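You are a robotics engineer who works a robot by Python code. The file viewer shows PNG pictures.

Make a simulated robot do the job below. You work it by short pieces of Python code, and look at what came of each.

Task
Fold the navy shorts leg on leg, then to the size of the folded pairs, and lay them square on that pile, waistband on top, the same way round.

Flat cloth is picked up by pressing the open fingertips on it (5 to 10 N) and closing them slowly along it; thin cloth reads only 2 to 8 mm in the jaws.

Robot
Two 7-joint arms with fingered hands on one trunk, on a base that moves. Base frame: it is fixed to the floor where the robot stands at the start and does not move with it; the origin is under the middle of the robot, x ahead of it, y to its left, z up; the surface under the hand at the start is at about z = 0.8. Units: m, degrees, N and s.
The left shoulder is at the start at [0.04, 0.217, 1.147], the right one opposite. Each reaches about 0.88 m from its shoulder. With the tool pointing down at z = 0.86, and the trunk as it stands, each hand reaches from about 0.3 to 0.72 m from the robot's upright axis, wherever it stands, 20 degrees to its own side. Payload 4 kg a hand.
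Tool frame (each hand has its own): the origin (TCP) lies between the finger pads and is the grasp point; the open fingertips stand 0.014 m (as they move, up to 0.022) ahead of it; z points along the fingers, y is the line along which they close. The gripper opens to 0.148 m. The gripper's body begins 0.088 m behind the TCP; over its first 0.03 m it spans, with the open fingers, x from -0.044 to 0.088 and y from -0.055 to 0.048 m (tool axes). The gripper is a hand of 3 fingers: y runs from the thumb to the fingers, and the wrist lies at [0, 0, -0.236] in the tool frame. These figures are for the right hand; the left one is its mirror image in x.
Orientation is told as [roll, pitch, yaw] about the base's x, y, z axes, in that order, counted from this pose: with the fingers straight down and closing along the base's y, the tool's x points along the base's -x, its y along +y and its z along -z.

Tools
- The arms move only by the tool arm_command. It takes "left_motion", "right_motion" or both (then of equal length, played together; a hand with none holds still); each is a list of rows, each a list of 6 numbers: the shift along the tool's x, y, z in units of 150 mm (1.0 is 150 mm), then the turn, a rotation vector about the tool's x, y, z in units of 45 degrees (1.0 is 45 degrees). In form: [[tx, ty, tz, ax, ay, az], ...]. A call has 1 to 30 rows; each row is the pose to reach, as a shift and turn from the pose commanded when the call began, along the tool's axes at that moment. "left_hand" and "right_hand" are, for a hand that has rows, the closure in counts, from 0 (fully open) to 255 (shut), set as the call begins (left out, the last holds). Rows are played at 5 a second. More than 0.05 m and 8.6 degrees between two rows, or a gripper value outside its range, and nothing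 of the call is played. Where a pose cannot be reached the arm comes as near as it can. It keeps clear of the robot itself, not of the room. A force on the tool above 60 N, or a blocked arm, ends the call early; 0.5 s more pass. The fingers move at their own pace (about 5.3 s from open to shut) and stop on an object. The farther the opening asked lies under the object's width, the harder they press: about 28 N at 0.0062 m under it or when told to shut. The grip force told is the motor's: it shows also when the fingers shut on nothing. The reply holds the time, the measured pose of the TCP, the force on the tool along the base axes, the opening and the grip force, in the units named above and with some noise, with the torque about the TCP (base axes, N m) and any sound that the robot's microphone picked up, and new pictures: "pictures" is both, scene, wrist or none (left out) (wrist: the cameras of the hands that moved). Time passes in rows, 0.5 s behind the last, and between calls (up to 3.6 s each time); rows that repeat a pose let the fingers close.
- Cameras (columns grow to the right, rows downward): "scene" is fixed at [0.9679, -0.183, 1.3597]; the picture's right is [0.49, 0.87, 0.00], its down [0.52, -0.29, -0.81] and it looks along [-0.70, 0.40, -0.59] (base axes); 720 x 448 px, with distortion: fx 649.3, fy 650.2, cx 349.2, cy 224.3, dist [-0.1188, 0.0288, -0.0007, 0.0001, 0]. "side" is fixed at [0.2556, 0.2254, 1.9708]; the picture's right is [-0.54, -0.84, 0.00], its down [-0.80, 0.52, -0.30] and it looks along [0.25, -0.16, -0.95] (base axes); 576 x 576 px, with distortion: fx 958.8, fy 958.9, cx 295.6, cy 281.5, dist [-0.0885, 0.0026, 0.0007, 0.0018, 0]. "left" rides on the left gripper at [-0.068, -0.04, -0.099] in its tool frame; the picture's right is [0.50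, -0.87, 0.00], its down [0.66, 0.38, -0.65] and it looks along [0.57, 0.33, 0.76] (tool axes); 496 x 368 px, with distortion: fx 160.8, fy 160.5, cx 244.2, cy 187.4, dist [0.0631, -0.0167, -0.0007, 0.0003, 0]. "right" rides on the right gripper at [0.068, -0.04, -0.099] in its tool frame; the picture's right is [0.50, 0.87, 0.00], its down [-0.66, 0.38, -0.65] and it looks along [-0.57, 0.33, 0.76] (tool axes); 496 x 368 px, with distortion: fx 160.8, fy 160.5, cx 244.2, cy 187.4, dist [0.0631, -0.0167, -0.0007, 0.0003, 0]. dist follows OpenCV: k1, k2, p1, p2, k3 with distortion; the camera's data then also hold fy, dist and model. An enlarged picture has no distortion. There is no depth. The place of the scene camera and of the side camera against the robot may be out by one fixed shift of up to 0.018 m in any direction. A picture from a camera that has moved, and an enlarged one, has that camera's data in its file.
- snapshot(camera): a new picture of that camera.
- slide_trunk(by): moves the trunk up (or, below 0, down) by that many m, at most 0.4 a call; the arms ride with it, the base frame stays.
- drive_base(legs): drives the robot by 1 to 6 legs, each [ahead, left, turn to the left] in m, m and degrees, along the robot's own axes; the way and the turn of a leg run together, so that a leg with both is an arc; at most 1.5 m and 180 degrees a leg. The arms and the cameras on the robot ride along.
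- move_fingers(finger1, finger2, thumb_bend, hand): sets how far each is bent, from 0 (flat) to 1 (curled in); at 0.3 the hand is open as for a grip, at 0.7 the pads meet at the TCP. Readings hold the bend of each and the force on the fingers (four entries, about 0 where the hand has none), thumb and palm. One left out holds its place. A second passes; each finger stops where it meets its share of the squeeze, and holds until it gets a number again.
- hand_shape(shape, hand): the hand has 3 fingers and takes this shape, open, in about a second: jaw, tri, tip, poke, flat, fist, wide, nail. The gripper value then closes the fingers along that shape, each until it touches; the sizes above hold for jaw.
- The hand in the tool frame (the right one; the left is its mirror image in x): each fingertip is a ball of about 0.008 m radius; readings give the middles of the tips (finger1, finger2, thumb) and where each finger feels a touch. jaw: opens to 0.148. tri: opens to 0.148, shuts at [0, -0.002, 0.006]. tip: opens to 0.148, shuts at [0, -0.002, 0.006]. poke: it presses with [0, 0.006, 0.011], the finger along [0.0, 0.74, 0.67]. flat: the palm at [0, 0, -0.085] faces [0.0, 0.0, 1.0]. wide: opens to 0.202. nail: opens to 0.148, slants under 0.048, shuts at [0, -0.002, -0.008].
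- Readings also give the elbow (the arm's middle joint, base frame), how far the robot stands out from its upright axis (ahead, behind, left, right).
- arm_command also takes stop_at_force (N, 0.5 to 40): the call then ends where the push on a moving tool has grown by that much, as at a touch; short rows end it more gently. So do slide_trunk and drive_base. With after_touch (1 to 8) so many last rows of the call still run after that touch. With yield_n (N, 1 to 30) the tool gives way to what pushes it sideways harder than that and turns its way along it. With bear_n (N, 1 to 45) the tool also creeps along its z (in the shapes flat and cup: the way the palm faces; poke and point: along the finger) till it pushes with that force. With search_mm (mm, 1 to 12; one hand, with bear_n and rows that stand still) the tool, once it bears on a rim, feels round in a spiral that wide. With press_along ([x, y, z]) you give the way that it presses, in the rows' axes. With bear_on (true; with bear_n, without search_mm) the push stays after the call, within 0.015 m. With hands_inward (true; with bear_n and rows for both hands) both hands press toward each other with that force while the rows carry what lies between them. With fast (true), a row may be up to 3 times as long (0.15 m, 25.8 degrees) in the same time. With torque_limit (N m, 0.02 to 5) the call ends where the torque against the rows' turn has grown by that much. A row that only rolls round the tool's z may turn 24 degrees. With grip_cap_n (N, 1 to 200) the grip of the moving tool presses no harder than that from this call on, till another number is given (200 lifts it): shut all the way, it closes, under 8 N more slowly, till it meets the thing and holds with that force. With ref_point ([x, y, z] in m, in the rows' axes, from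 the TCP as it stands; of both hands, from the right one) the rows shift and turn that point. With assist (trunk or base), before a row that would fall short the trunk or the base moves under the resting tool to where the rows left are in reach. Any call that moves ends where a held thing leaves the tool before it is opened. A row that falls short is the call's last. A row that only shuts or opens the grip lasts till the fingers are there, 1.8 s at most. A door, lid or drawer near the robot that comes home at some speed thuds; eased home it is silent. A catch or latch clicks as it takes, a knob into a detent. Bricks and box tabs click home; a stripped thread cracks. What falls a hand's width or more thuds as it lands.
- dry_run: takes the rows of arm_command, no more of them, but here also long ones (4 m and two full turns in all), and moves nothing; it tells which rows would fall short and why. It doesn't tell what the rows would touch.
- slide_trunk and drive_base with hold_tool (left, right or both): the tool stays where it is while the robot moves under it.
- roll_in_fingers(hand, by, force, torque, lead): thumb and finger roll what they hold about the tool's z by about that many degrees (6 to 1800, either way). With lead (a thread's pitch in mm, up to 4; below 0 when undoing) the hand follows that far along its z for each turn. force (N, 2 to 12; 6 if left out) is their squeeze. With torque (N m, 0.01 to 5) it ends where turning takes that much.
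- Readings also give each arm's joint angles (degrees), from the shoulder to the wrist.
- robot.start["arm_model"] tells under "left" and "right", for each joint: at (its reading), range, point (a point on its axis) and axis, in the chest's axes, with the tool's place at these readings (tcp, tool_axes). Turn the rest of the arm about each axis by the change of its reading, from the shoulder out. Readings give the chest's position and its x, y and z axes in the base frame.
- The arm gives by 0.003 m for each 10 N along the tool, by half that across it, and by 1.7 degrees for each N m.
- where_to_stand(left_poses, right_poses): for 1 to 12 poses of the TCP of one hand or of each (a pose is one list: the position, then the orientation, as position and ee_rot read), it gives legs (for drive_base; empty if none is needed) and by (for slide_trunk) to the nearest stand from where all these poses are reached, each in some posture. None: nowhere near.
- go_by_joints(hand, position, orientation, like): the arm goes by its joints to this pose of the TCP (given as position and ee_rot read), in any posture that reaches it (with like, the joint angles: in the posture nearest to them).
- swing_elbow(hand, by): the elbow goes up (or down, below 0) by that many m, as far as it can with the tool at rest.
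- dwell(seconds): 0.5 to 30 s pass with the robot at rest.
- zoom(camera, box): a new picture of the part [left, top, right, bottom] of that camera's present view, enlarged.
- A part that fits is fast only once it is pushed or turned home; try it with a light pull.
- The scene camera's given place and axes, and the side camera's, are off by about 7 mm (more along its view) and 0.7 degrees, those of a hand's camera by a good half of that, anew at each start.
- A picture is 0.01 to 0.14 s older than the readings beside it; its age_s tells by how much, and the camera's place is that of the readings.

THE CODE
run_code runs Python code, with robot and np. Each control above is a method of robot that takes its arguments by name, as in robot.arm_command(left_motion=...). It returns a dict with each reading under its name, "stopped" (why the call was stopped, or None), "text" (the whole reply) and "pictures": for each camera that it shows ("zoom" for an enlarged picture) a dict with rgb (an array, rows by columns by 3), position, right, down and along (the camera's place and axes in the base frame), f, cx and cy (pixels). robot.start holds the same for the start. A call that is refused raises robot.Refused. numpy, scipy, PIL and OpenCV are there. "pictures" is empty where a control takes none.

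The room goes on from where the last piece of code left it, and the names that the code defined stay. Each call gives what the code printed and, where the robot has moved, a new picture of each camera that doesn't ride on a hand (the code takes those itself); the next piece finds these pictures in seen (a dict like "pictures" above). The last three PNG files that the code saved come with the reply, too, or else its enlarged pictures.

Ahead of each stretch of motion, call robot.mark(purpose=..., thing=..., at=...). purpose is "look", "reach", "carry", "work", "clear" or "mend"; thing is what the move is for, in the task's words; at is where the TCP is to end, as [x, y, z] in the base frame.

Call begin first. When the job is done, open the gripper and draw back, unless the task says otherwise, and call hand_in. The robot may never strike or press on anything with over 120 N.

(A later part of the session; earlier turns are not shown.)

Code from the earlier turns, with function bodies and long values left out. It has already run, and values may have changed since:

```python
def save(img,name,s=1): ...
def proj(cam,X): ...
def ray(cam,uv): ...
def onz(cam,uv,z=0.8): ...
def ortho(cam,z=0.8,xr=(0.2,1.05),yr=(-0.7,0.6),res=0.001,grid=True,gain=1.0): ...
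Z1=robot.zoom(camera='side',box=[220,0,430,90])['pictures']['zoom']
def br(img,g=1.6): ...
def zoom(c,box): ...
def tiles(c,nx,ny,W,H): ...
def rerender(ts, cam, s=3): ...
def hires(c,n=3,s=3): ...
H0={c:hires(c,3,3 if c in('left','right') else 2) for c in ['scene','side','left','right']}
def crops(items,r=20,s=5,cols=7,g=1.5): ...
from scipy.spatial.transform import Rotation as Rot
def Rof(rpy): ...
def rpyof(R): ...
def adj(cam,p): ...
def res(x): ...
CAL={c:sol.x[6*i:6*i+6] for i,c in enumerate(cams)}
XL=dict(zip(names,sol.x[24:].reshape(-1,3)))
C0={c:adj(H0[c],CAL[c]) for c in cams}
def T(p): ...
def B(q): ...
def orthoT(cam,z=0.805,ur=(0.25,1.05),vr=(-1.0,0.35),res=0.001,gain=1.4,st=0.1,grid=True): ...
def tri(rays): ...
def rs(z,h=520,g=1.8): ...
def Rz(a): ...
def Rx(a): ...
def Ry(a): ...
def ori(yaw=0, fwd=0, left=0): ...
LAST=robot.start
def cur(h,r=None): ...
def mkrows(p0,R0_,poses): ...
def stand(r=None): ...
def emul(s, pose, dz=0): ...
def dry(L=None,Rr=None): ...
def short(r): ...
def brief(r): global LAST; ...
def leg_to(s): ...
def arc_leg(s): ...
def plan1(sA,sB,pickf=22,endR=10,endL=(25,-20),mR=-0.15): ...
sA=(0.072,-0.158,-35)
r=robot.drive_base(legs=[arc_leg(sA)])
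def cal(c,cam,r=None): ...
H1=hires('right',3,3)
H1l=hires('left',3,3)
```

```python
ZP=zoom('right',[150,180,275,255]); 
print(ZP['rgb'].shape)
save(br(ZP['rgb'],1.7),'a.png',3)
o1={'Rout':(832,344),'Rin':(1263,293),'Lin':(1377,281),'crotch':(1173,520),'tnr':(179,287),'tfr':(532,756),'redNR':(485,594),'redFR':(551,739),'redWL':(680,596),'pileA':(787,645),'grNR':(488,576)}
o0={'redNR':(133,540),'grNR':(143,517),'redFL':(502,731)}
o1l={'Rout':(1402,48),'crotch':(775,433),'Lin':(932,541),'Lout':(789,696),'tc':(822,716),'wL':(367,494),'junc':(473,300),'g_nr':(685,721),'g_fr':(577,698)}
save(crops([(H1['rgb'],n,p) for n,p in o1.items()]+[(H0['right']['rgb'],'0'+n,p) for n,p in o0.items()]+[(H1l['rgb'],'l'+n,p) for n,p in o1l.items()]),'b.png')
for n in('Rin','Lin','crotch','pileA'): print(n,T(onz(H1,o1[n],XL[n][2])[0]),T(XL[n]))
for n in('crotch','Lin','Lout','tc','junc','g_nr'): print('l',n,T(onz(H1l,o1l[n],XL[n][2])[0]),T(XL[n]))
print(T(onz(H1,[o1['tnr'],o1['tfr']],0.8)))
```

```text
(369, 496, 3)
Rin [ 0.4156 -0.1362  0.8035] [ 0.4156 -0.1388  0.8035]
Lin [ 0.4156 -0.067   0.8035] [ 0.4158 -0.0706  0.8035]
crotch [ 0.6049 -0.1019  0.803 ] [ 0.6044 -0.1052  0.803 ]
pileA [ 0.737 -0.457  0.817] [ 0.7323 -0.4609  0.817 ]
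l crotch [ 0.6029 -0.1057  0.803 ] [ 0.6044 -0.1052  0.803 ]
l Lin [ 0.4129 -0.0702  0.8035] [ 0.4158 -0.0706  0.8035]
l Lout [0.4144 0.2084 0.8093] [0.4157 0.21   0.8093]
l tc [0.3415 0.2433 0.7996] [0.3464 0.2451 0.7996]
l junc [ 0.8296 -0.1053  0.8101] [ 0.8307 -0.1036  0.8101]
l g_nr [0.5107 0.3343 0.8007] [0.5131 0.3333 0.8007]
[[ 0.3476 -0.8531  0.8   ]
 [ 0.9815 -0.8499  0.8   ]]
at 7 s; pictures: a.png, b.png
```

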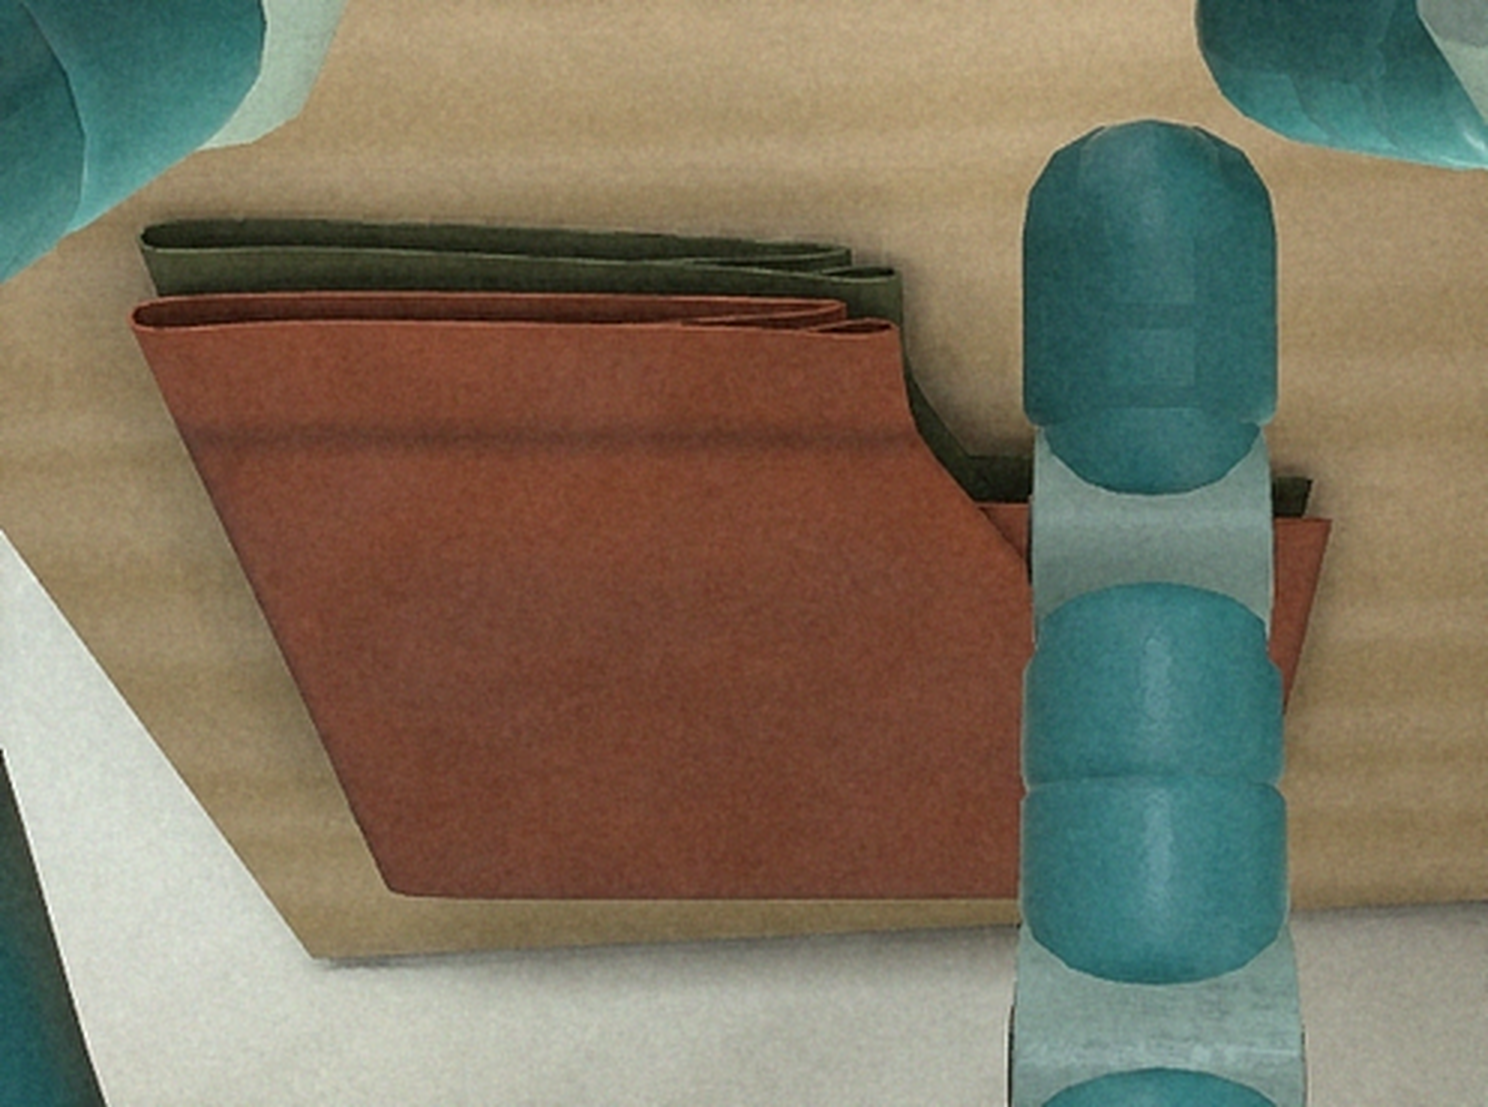

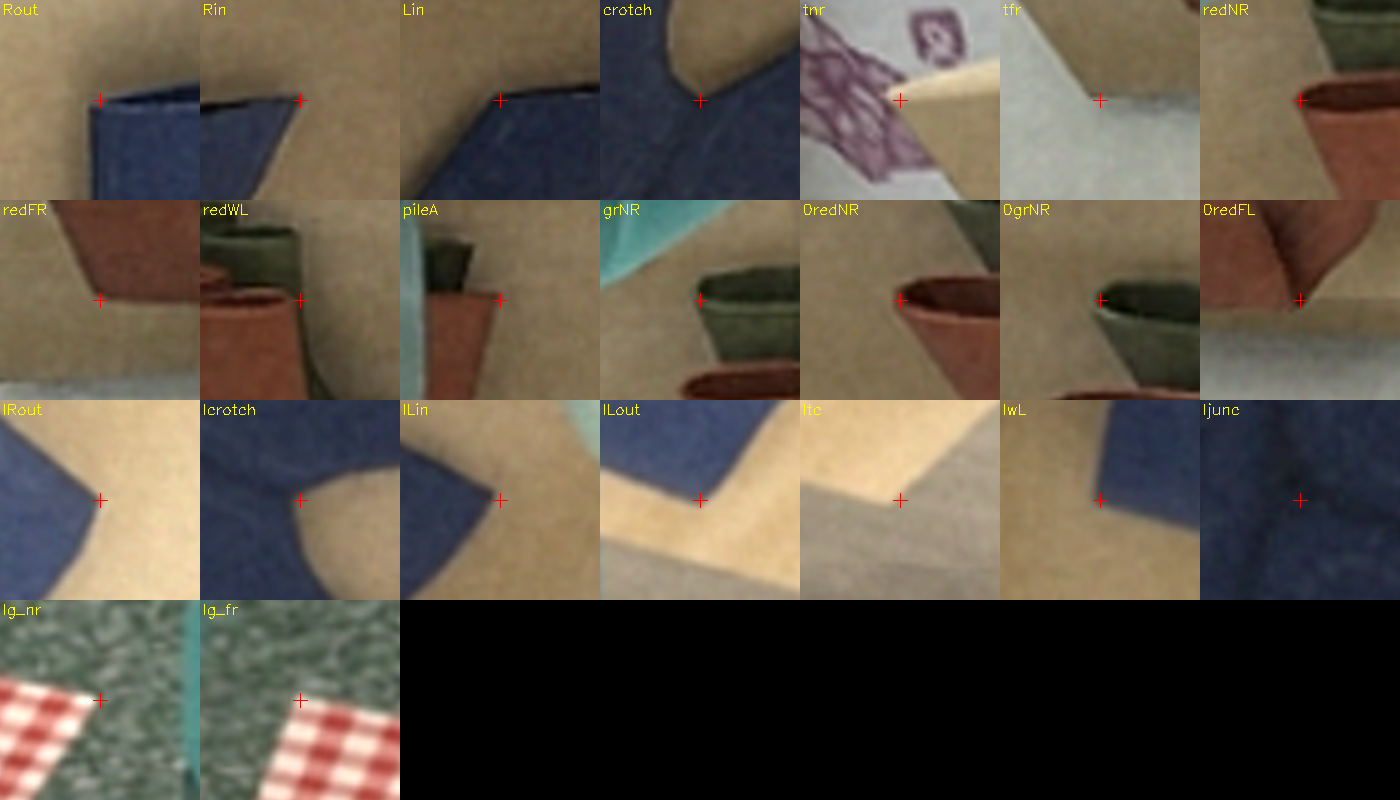

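```python
def camR(cam): return np.stack([cam['right'],cam['down'],cam['along']],1)
CALL={c:np.r_[camR(H0[c]).T@CAL[c][:3],camR(H0[c]).T@CAL[c][3:]] for c in('left','right')}
def cal(c,cam):
    if c in('side','scene'): return adj(cam,CAL[c])
    M=camR(cam); return adj(cam,np.r_[M@CALL[c][:3],M@CALL[c][3:]])
C1=cal('right',H1); C1l=cal('left',H1l)
def show(n,rays):
    X,e=tri(rays); print(n,T(X),e); return T(X)
show('redNR',[(C1,(484,593.5)),(C0['right'],(131.5,539.5))])
show('grNR',[(C1,(487,575.5)),(C0['right'],(142,517))])
show('pileA',[(C1,(787,643.5)),(C0['right'],(522,638.6)),(C0['side'],(574,79.6))])
show('redWL',[(C1,(678.5,595.5)),(cal('side',Z1),(454,87))])
show('Rout',[(C1,(830,345)),(C0['right'],(502.5,340.5)),(C1l,(1402,48.5))])
show('wL',[(C0['right'],(941,741)),(C1l,(366,494))])
for z in(0.83,0.835,0.84): print(z,T(onz(C1,[(550,739),(708,738),(484,593.5),(678.5,595.5)],z))[:,:2].ravel(),T(onz(C0['right'],[(502,732.5),(440,730)],z))[:,:2].ravel())
a=orthoT(C1,0.835,ur=(0.55,1.0),vr=(-0.85,-0.4),res=0.0006,st=0.05,gain=1.8);b=orthoT(C0['right'],0.835,ur=(0.55,1.0),vr=(-0.85,-0.4),res=0.0006,st=0.05,gain=1.8)
save(np.hstack([a,b]),'a.png')
```

```text
redNR [ 0.6162 -0.7597  0.8269] [1.1, 1.2]
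grNR [ 0.6055 -0.7588  0.8102] [0.1, 0.1]
pileA [ 0.7316 -0.4601  0.8182] [0.4, 0.5, 0.6]
redWL [ 0.6396 -0.569   0.8233] [0.1, 0.2]
Rout [ 0.4152 -0.4218  0.8081] [0.4, 0.8, 1.6]
wL [0.8924 0.086  0.8172] [0.1, 0.1]
0.83 [ 0.8841 -0.7838  0.905  -0.572   0.6119 -0.7567  0.6331 -0.5672] [ 0.9106 -0.5104  0.9102 -0.5866]
0.835 [ 0.8757 -0.7794  0.8963 -0.5707  0.6074 -0.7527  0.6282 -0.566 ] [ 0.9017 -0.5069  0.9012 -0.5821]
0.84 [ 0.8673 -0.7751  0.8876 -0.5694  0.6029 -0.7487  0.6234 -0.5648] [ 0.8927 -0.5035  0.8922 -0.5775]
at 7 s; pictures: a.png
```

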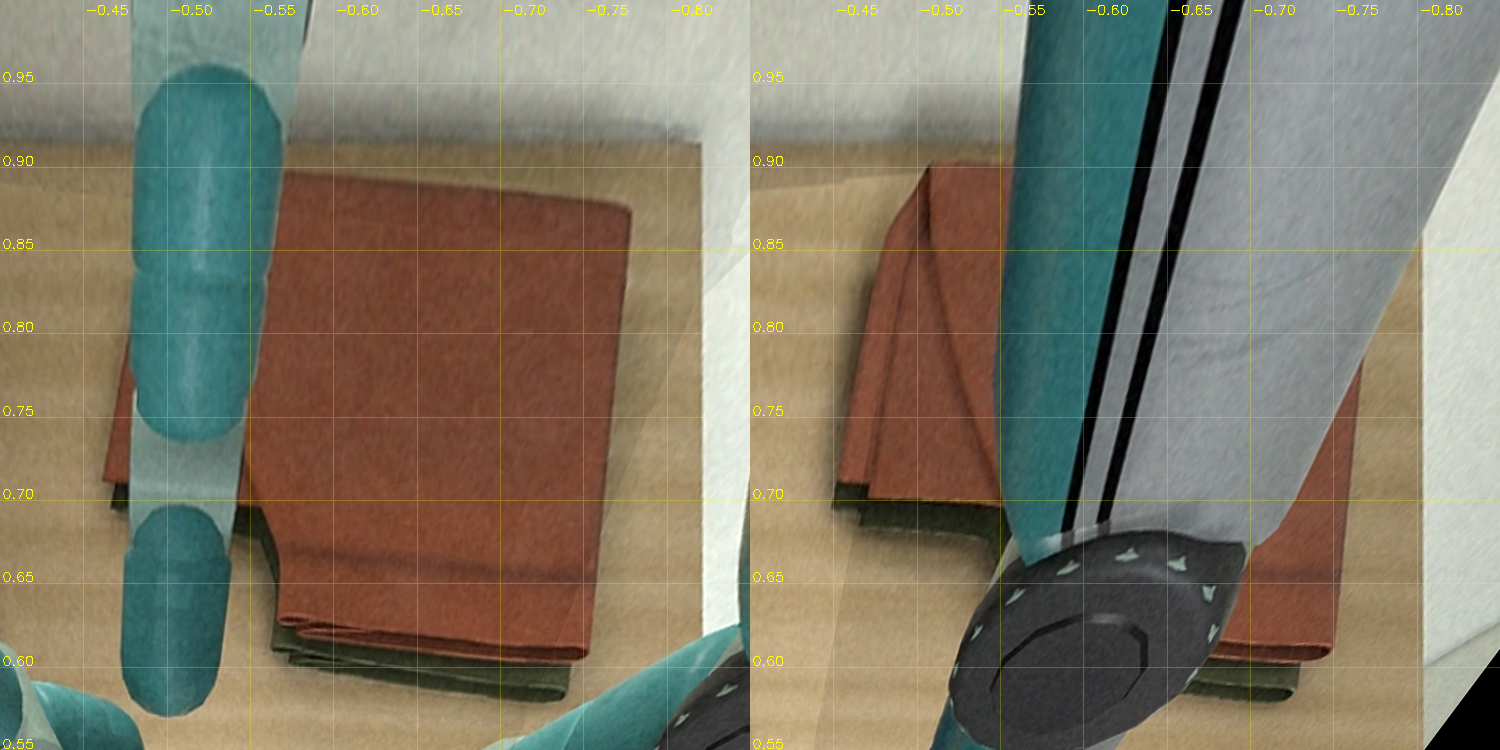

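```python
from scipy.interpolate import PchipInterpolator, CubicSpline
from scipy.spatial.transform import RotationSpline, Slerp
def path(wps,n,ts=None,ease=True,smooth=True):
    # wps: [(p,R),...] including the start; n rows
    Ps=np.array([w[0] for w in wps],float); Rs=Rot.from_matrix(np.array([w[1] for w in wps]))
    if ts is None:
        d=np.linalg.norm(np.diff(Ps,axis=0),axis=1)+1e-4; ts=np.r_[0,np.cumsum(d)]/d.sum()
    ts=np.array(ts,float); x=np.arange(1,n+1)/n
    s=0.5*x+0.5*(0.5-0.5*np.cos(np.pi*x)) if ease else x
    s=np.clip(s,0,1)
    pp=PchipInterpolator(ts,Ps)(s) if smooth and len(wps)>2 else np.stack([np.interp(s,ts,Ps[:,i]) for i in range(3)],1)
    return list(zip(pp,Slerp(ts,Rs)(s).as_matrix()))
def steps(p0,R0_,poses):
    Pp=[p0]+[p for p,_ in poses]; Rr=[R0_]+[R for _,R in poses]
    return round(max(np.linalg.norm(np.array(a)-b) for a,b in zip(Pp[1:],Pp[:-1])),4), round(max(np.degrees(Rot.from_matrix(a.T@b).magnitude()) for a,b in zip(Rr[1:],Rr[:-1])),1)
def move(L=None,Rr=None,check=True,go=True,**kw):
    a={}
    if L: a['left_motion']=mkrows(*cur('left'),L); print('L step',steps(*cur('left'),L))
    if Rr: a['right_motion']=mkrows(*cur('right'),Rr); print('R step',steps(*cur('right'),Rr))
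    if check:
        d=robot.dry_run(**a); s=short(d)
        if 'every row is in reach' not in s: print('DRY',s); return None
    if not go: print('dry ok'); return None
    return brief(robot.arm_command(**a,**kw))
gL=np.array([0.862,-0.271,0.829]); oL=ori(0,19,5.5)
gR=np.array([0.445,-0.387,0.826]); oR=ori(0,0,2)
robot.mark(purpose='reach',thing='navy shorts',at=[float(x) for x in B(gR-[0,0,0.009])])
L=path([cur('left'),(gL+[-0.015,0.005,0.06],oL),(gL,oL)],13,ts=[0,0.75,1])
Rr=path([cur('right'),(gR+[0,-0.005,0.06],oR),(gR,oR)],13,ts=[0,0.75,1])
r=move(L,Rr)
def wrist_views(names=('left','right'),box=(130,90,370,270),g=1.7,name='w.png',s=1.5):
    ims=[br(zoom(c,box)['rgb'],g) for c in names]; save(np.hstack(ims),name,s)
wrist_views()
```

```text
L step (np.float64(0.0346), np.float64(5.3))
R step (np.float64(0.0288), np.float64(4.6))
t 10.5 stopped: None stand [  0.071  -0.154 -35.2  ] chest z 1.1465
  left p [ 0.8627 -0.2716  0.829 ] dir [ 0.32  0.09 -0.94] F [ 0.1 -0.5  0.1] w 0.0423 gf 0.1 bend [0.68, 0.68, 0.47] ff [0.1, 0.0, 0.0, 0.0, 0.0, 0.0] elbow [ 0.58 -0.11  1.11]
  right p [ 0.4449 -0.3873  0.8258] dir [-0.    0.03 -1.  ] F [-0.7 -0.7 -0.3] w 0.0428 gf 0.0 bend [0.68, 0.68, 0.47] ff [0.0, 0.1, 0.0, 0.1, 0.0, 0.0] elbow [ 0.25 -0.6   1.09]
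  * left joints allow a turn about the tool's z of [110.0, -240.0]
  * right joints allow a turn about the tool's z of [80.0, -290.0]
at 11 s; pictures: scene, side, w.png
```

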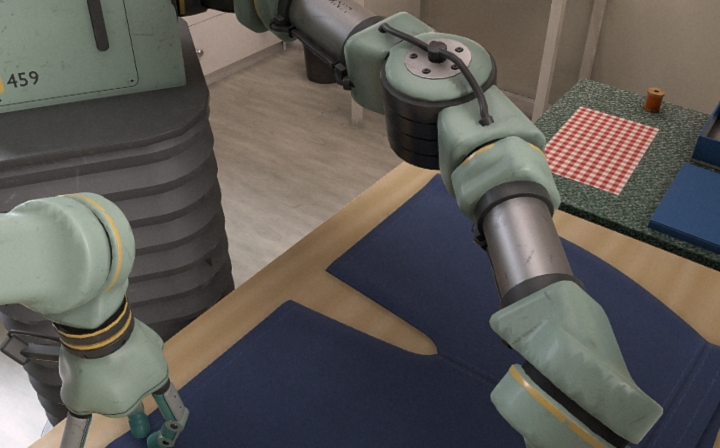

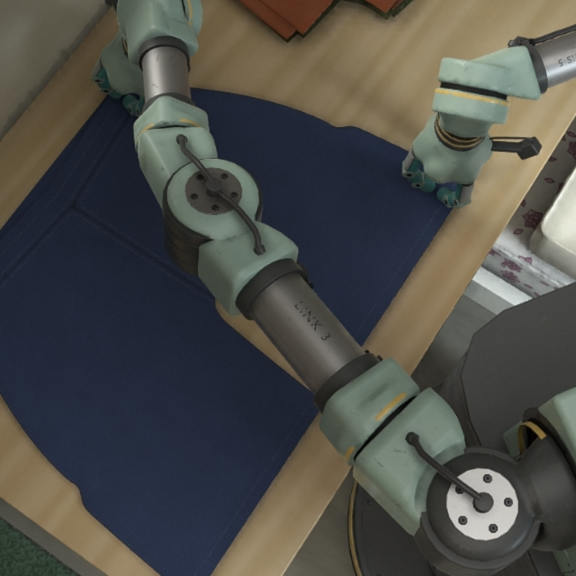

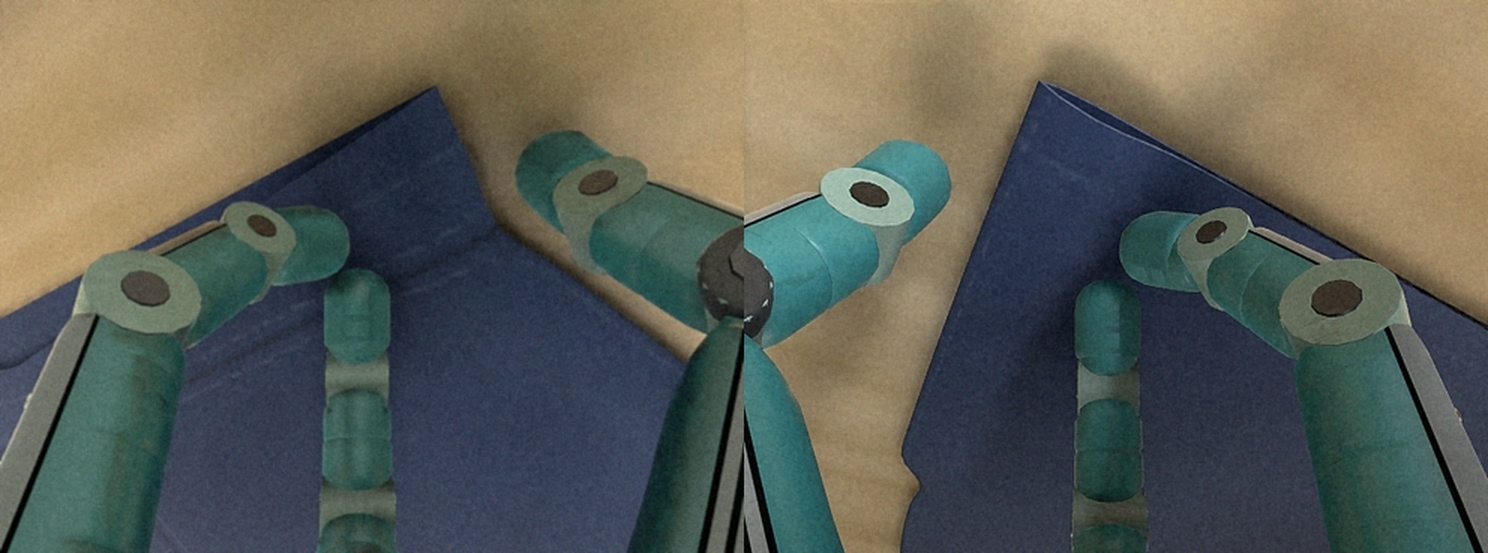

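```python
z6=[[0.]*6]*8
r=brief(robot.arm_command(left_motion=z6,right_motion=z6,bear_n=6))
for h in('left','right'):
    p,R=cur(h); print(h,[(p+R@np.array(t)).round(4).tolist() for t in r[h+'_fingertips']], T(r[h+'_wrist_torque']).round(2))
print(r['text'])
wrist_views()
```

```text
t 12.4 stopped: None stand [  0.071  -0.154 -35.2  ] chest z 1.1466
  left p [ 0.8668 -0.2713  0.8195] dir [ 0.32  0.09 -0.94] F [-1.9 -0.6  5.4] w 0.0423 gf 1.8 bend [0.68, 0.68, 0.47] ff [0.1, 0.0, 0.0, 0.0, 2.8, 0.0] elbow [ 0.57 -0.12  1.1 ]
  right p [ 0.4452 -0.3867  0.8159] dir [-0.    0.04 -1.  ] F [-0.3  0.7  6.8] w 0.0423 gf 1.8 bend [0.68, 0.68, 0.47] ff [0.0, 0.0, 0.0, 0.0, 2.8, 0.0] elbow [ 0.25 -0.6   1.08]
  * left joints allow a turn about the tool's z of [110.0, -240.0]
  * right joints allow a turn about the tool's z of [80.0, -290.0]
left [[0.8784, -0.2647, 0.8177], [0.8592, -0.2648, 0.8106], [0.8699, -0.3203, 0.8085]] [0.01 0.06 0.01]
right [[0.4352, -0.38, 0.8104], [0.4548, -0.3805, 0.8116], [0.4449, -0.4375, 0.8079]] [-0.2  -0.04 -0.03]
t: 12.4
left_position: [0.9031, 0.0968, 0.8195]
left_ee_rot: [5.4, -18.8, 22.6]
left_force: [-1.5, -1.3, 5.4]
left_mean force: [-0.3, -0.8, 2.0]
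left_wrist_torque: [-0.01, 0.06, 0.01]
left_gripper_width: 0.0423
left_grip_force: 1.8
left_shape: fingers
left_bend: [0.68, 0.68, 0.47]
left_finger forces: [0.1, 0.0, 0.0, 0.0, 2.8, 0.0]
left_fingertips: [[-0.0103, 0.0063, 0.006], [0.0102, 0.0058, 0.0065], [-0.0001, -0.0498, 0.007]]
left_touch: [-, -, [0.0052, -0.0554, 0.0135]]
left_joint angles: [83.2, 20.3, -101.2, 29.8, -122.7, 80.9, -63.5]
left_elbow: [0.572, 0.116, 1.1]
right_position: [0.5625, -0.1771, 0.8159]
right_ee_rot: [2.1, 0.0, 23.5]
right_force: [-0.5, 0.5, 6.8]
right_mean force: [-0.17, -0.03, 2.57]
right_wrist_torque: [-0.17, -0.12, -0.03]
right_gripper_width: 0.0423
right_grip_force: 1.8
right_shape: fingers
right_bend: [0.68, 0.68, 0.47]
right_finger forces: [0.0, 0.0, 0.0, 0.0, 2.8, 0.0]
right_fingertips: [[0.01, 0.0065, 0.0057], [-0.0096, 0.006, 0.0045], [0.0003, -0.0511, 0.0061]]
right_touch: [-, -, [-0.0001, -0.055, 0.0136]]
right_joint angles: [80.5, 10.8, -94.9, 97.7, -129.9, 99.9, 111.8]
right_elbow: [0.467, -0.446, 1.085]
left joints allow a turn about the tool's z of: [110.0, -240.0]
right joints allow a turn about the tool's z of: [80.0, -290.0]
trunk travel left (down, up): [-0.318, 0.188]
robot x, y, heading: [0.1266, -0.1131, -11.7]
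stands out: [0.8, 0.28, 0.41, 0.31]
chest position: [0.1319, -0.1153, 1.1466]
chest axes: [[0.9796, -0.2008, -0.0039], [0.2008, 0.9796, -0.0005], [0.0039, -0.0003, 1.0]]
at 12 s; pictures: scene, side, w.png
```

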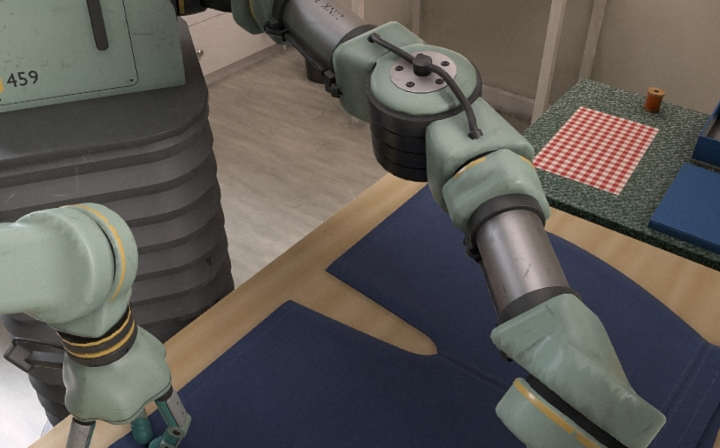

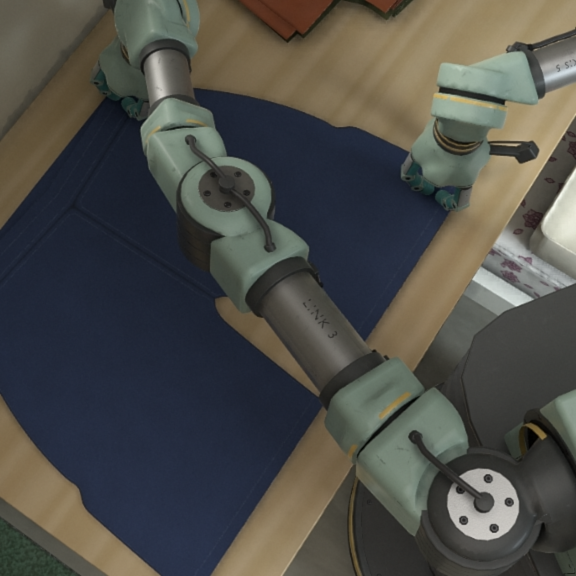

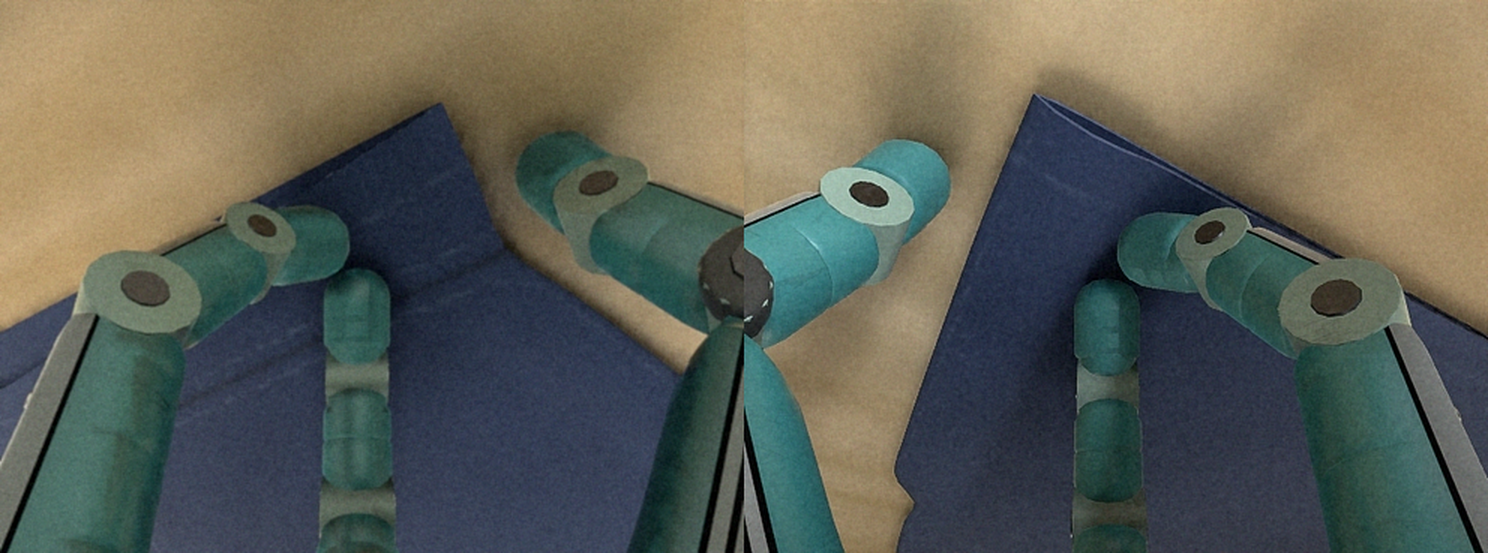

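```python
r=brief(robot.move_fingers(thumb_bend=0.60,hand='right')); print(r['right_fingertips'])
a=br(zoom('right',(130,90,370,270))['rgb'],1.7)
r=brief(robot.move_fingers(thumb_bend=0.80,hand='right')); print(r['right_fingertips'],r.get('right_touch'))
b=br(zoom('right',(130,90,370,270))['rgb'],1.7)
save(np.hstack([a,b]),'w.png',1.5)
```

```text
t 13.3 stopped: None stand [  0.071  -0.154 -35.2  ] chest z 1.1466
  left p [ 0.8669 -0.2714  0.8194] dir [ 0.32  0.09 -0.94] F [-2.   0.2  5.4] w 0.0423 gf 0.9 bend [0.68, 0.68, 0.47] ff [0.0, 0.0, 0.0, 0.0, 3.0, 0.0] elbow [ 0.57 -0.12  1.1 ]
  right p [ 0.4454 -0.3878  0.8163] dir [ 0.    0.03 -1.  ] F [ 0.1 -1.7  7.3] w 0.0248 gf 2.9 bend [0.68, 0.68, 0.58] ff [0.0, 0.0, 0.0, 0.0, 5.3, 0.0] elbow [ 0.25 -0.59  1.09]
[[0.01, 0.0054, 0.007], [-0.0103, 0.0062, 0.0061], [-0.0004, -0.0306, 0.0066]]
t 14.4 stopped: None stand [  0.071  -0.154 -35.2  ] chest z 1.1466
  left p [ 0.8668 -0.2713  0.8195] dir [ 0.32  0.09 -0.94] F [-1.9 -0.3  5.9] w 0.0423 gf 1.8 bend [0.68, 0.68, 0.47] ff [0.0, 0.0, 0.1, 0.0, 3.9, 0.1] elbow [ 0.57 -0.12  1.1 ]
  right p [ 0.4459 -0.3895  0.8184] dir [ 0.    0.02 -1.  ] F [-0.4 -4.6 10.7] w 0.017 gf 5.7 bend [0.68, 0.68, 0.65] ff [0.0, 0.1, 0.0, 0.0, 11.5, 0.0] elbow [ 0.25 -0.59  1.09]
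[[0.01, 0.0054, 0.007], [-0.0116, 0.0061, 0.0057], [0.0, -0.0235, 0.0094]] [None, None, [0.0007, -0.0271, 0.0176]]
at 14 s; pictures: scene, side, w.png
```

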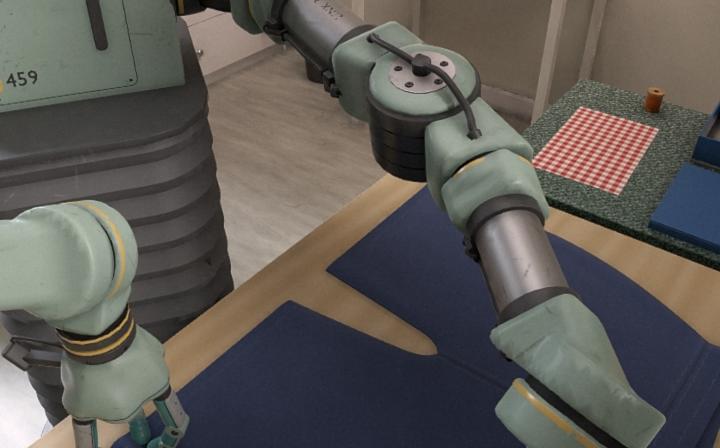

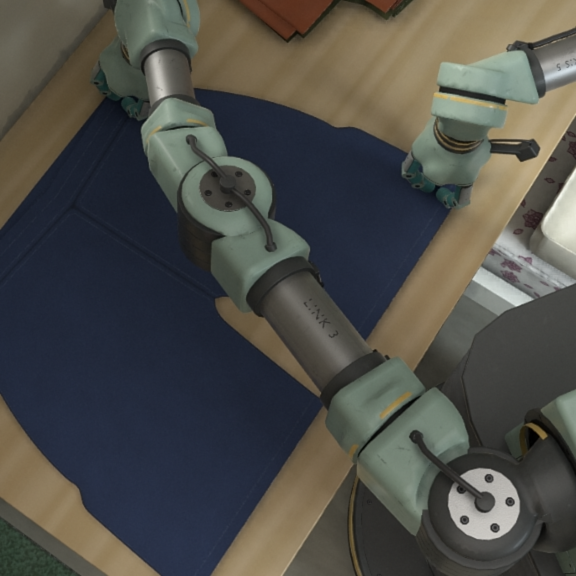

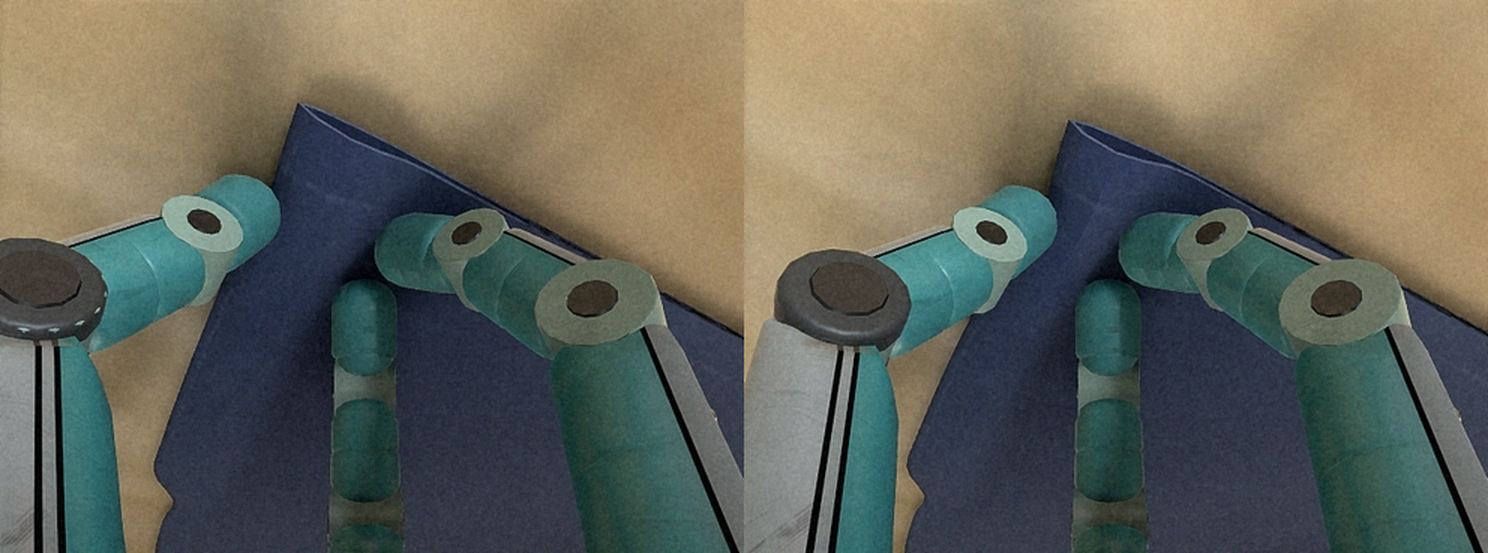

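```python
r=brief(robot.move_fingers(thumb_bend=0.80,hand='left')); print(r['left_fingertips'],r.get('left_touch'))
rows=[[0,0,0,a/45,0,0] for a in (1.5,3,4.5,5,5,5)]
r=brief(robot.arm_command(right_motion=rows,ref_point=[0,0.006,0.012])); print(r['right_fingertips'],r.get('right_touch'),r['left_fingertips'])
wrist_views()
```

```text
t 15.4 stopped: None stand [  0.071  -0.154 -35.2  ] chest z 1.1466
  left p [ 0.8667 -0.2714  0.8186] dir [ 0.32  0.09 -0.94] F [-1.5 -1.3  3.3] w 0.015 gf 0.0 bend [0.68, 0.69, 0.62] ff [0.0, 0.0, 0.0, 0.0, 0.0, 0.0] elbow [ 0.57 -0.12  1.1 ]
  right p [ 0.4459 -0.3894  0.8184] dir [ 0.    0.02 -1.  ] F [-0.6 -4.9 11.2] w 0.0168 gf 6.4 bend [0.68, 0.68, 0.65] ff [0.0, 0.0, 0.0, 0.0, 11.9, 0.1] elbow [ 0.25 -0.59  1.09]
[[-0.0103, 0.0063, 0.006], [0.0098, 0.0058, 0.0061], [-0.0004, -0.0216, 0.0059]] None
t 17.0 stopped: None stand [  0.071  -0.154 -35.2  ] chest z 1.1466
  left p [ 0.8669 -0.2714  0.8185] dir [ 0.32  0.09 -0.94] F [-1.5 -0.9  3.3] w 0.0143 gf 0.0 bend [0.68, 0.69, 0.62] ff [0.1, 0.0, 0.0, 0.0, 0.0, 0.0] elbow [ 0.57 -0.12  1.1 ]
  right p [ 0.4456 -0.3876  0.8174] dir [ 0.   -0.06 -1.  ] F [ 0.6 -4.   8.9] w 0.0133 gf 3.5 bend [0.68, 0.68, 0.68] ff [0.0, 0.0, 0.0, 0.0, 8.0, 0.0] elbow [ 0.26 -0.58  1.1 ]
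  * right joints allow a turn about the tool's z of [80.0, -300.0]
[[0.0104, 0.0059, 0.0053], [-0.0116, 0.0061, 0.0057], [-0.0005, -0.0197, 0.0096]] [None, None, [0.0013, -0.0232, 0.0188]] [[-0.0103, 0.0063, 0.006], [0.0098, 0.0058, 0.0061], [-0.0006, -0.022, 0.0048]]
at 17 s; pictures: scene, side, w.png
```

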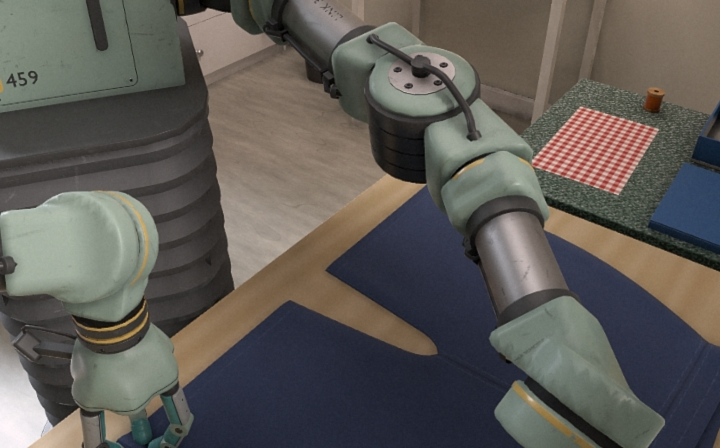

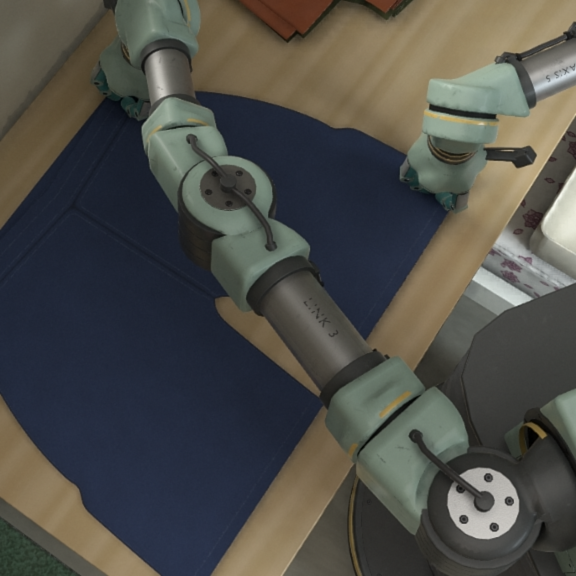

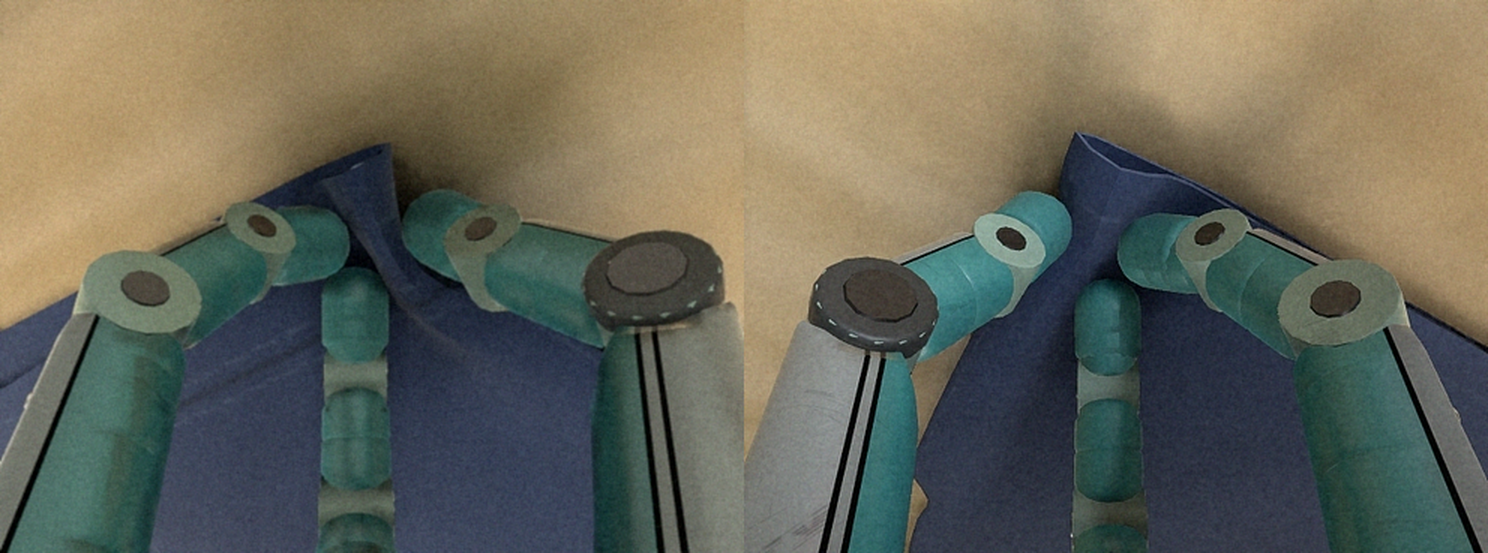

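```python
r=brief(robot.move_fingers(thumb_bend=0.85,hand='left')); print(r['left_fingertips'],r.get('left_touch'))
rows=[[0,0,-d/0.15,0,0,0] for d in (0.0015,0.003,0.003)]
r=brief(robot.arm_command(right_motion=rows)); print(r['right_fingertips'],r.get('right_touch'),r['left_fingertips'])
r=brief(robot.move_fingers(thumb_bend=0.85,hand='right')); print(r['right_fingertips'],r.get('right_touch'),r['left_fingertips'])
wrist_views(box=(170,110,330,230))
```

```text
t 17.9 stopped: None stand [  0.071  -0.154 -35.2  ] chest z 1.1466
  left p [ 0.8668 -0.2718  0.8184] dir [ 0.32  0.09 -0.94] F [-1.  -1.8  2.9] w 0.0026 gf 0.2 bend [0.65, 0.67, 0.73] ff [0.0, 0.0, 0.0, 0.0, 0.1, 0.0] elbow [ 0.57 -0.12  1.1 ]
  right p [ 0.4456 -0.3877  0.8174] dir [ 0.   -0.06 -1.  ] F [ 0.5 -3.7  8.6] w 0.0124 gf 4.2 bend [0.68, 0.68, 0.68] ff [0.1, 0.1, 0.1, 0.0, 7.7, 0.0] elbow [ 0.26 -0.58  1.1 ]
[[-0.0105, 0.0119, 0.0074], [0.0083, 0.0143, 0.0055], [-0.0002, 0.0007, -0.0009]] None
t 19.1 stopped: None stand [  0.071  -0.154 -35.2  ] chest z 1.1466
  left p [ 0.867  -0.2717  0.8183] dir [ 0.32  0.09 -0.94] F [-1.1 -1.8  3.3] w 0.0026 gf 0.1 bend [0.65, 0.67, 0.73] ff [0.1, 0.1, 0.0, 0.1, 0.0, 0.0] elbow [ 0.57 -0.12  1.1 ]
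  right p [ 0.4452 -0.3867  0.8184] dir [ 0.   -0.05 -1.  ] F [ 0.4 -2.6  4.9] w 0.0054 gf 1.6 bend [0.68, 0.68, 0.7] ff [0.0, 0.0, 0.1, 0.1, 3.3, 0.1] elbow [ 0.26 -0.58  1.1 ]
  * right joints allow a turn about the tool's z of [80.0, -300.0]
[[0.0104, 0.0059, 0.0053], [-0.0107, 0.0077, 0.0058], [-0.0005, -0.0105, 0.0105]] [None, None, [0.0008, -0.0126, 0.0197]] [[-0.0105, 0.0119, 0.0074], [0.0083, 0.0143, 0.0055], [-0.0001, 0.0026, -0.0011]]
t 20.1 stopped: None stand [  0.071  -0.154 -35.2  ] chest z 1.1466
  left p [ 0.8674 -0.2714  0.8182] dir [ 0.32  0.09 -0.94] F [-1.3 -1.5  3.5] w 0.0026 gf 0.1 bend [0.65, 0.66, 0.73] ff [0.0, 0.0, 0.1, 0.0, 0.0, 0.1] elbow [ 0.57 -0.12  1.1 ]
  right p [ 0.445  -0.386   0.8183] dir [ 0.   -0.05 -1.  ] F [-0.  -1.3  4.3] w 0.0002 gf 0.1 bend [0.68, 0.67, 0.7] ff [0.0, 0.0, 0.0, 0.0, 0.0, 0.0] elbow [ 0.26 -0.58  1.1 ]
[[0.0095, 0.0079, 0.0066], [-0.0111, 0.0084, 0.0064], [0.0004, -0.0024, 0.0051]] None [[-0.0105, 0.0119, 0.0074], [0.0083, 0.0143, 0.0055], [0.0002, 0.0018, -0.0011]]
at 20 s; pictures: scene, side, w.png
```

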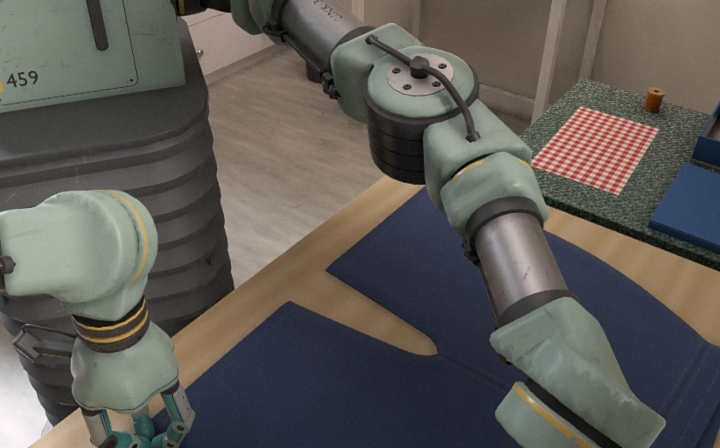

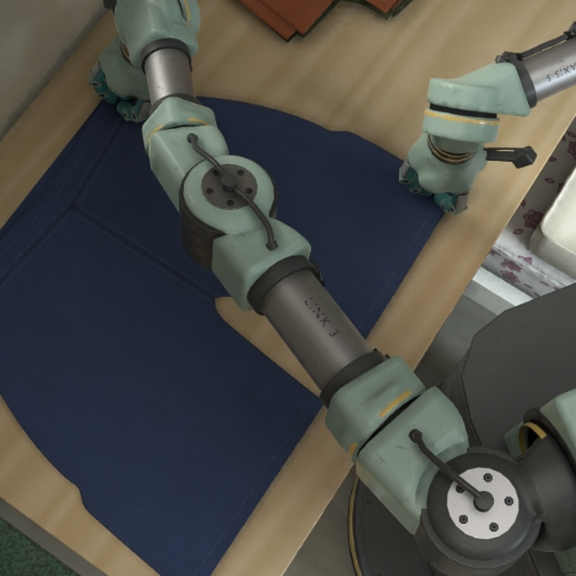

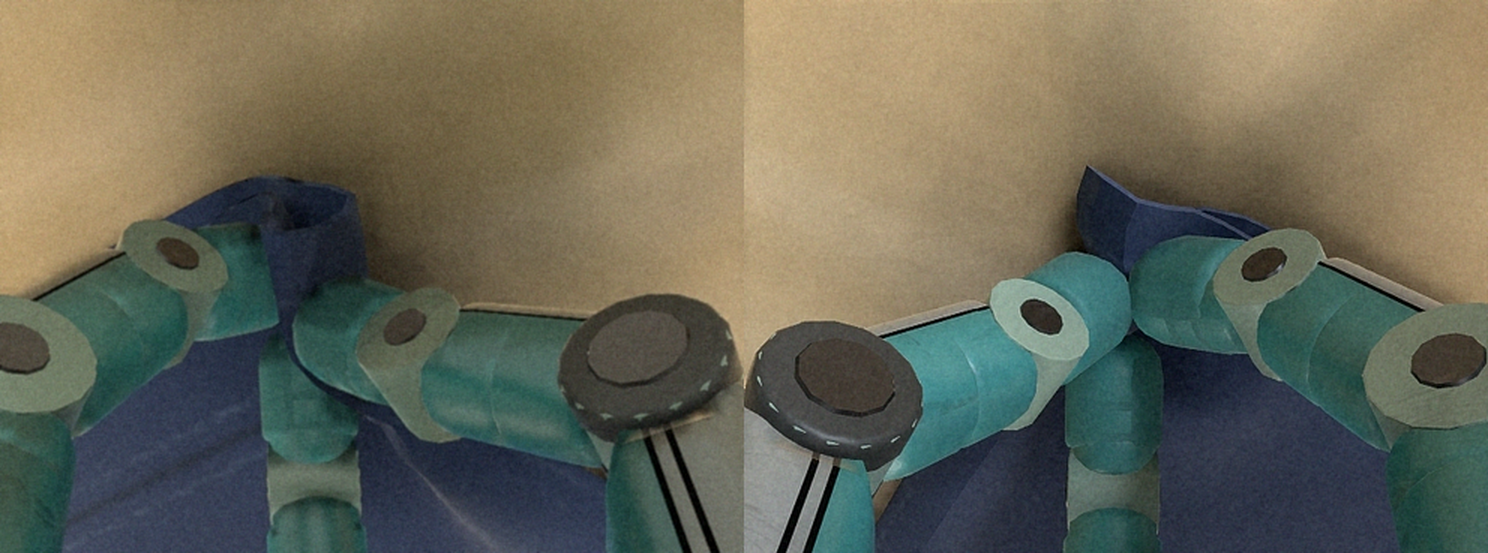

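```python
a=zoom('right',(205,130,295,200)); b=zoom('scene',(70,380,200,448)); c=zoom('side',(390,150,490,240))
save(np.hstack([rs(a,560),rs(c,560)]),'a.png'); save(rs(b,560),'b.png')
```

```text
at 20 s; pictures: a.png, b.png
```

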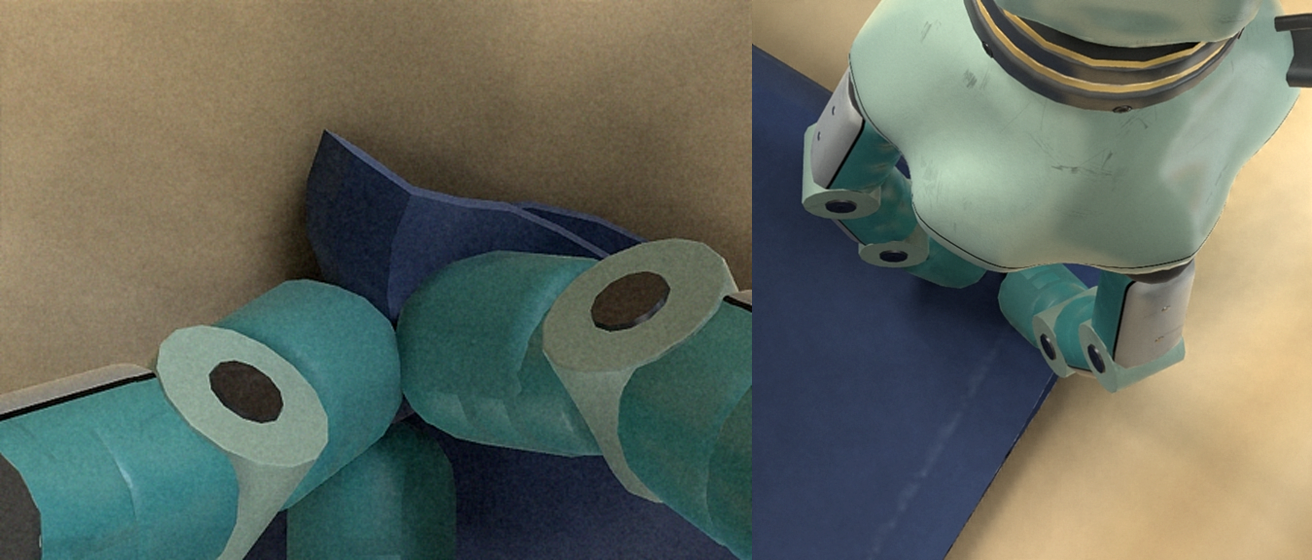

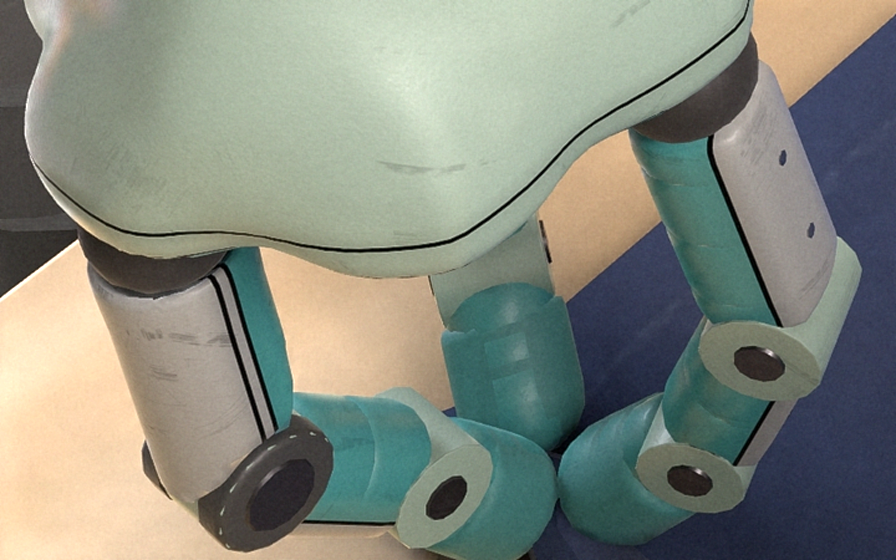

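```python
robot.mark(purpose='mend',thing='navy shorts',at=[float(x) for x in B([0.45,-0.36,0.816])])
r=brief(robot.move_fingers(thumb_bend=0.38,hand='right')); print(r['right_fingertips'],r.get('right_touch'))
def hz(c,box): return cal(c,zoom(c,box))
Zr=hz('right',(130,70,370,270))
save(np.hstack([rs(Zr,600),orthoT(Zr,0.805,ur=(0.37,0.55),vr=(-0.48,-0.30),res=0.0003,st=0.02,gain=1.8)[:600]]),'a.png')
```

```text
t 21.3 stopped: None stand [  0.071  -0.154 -35.2  ] chest z 1.1465
  left p [ 0.8674 -0.2714  0.8181] dir [ 0.32  0.09 -0.94] F [-1.5 -1.5  3.6] w 0.0026 gf 0.1 bend [0.65, 0.66, 0.73] ff [0.1, 0.0, 0.0, 0.1, 0.0, 0.0] elbow [ 0.57 -0.12  1.1 ]
  right p [ 0.4449 -0.3856  0.8172] dir [ 0.   -0.05 -1.  ] F [0.6 0.3 2.8] w 0.0551 gf 0.0 bend [0.68, 0.68, 0.44] ff [0.0, 0.0, 0.0, 0.0, 0.0, 0.1] elbow [ 0.26 -0.58  1.1 ]
[[0.0105, 0.0062, 0.0053], [-0.0116, 0.0058, 0.0057], [-0.0005, -0.0629, 0.0065]] None
at 21 s; pictures: scene, side, a.png
```

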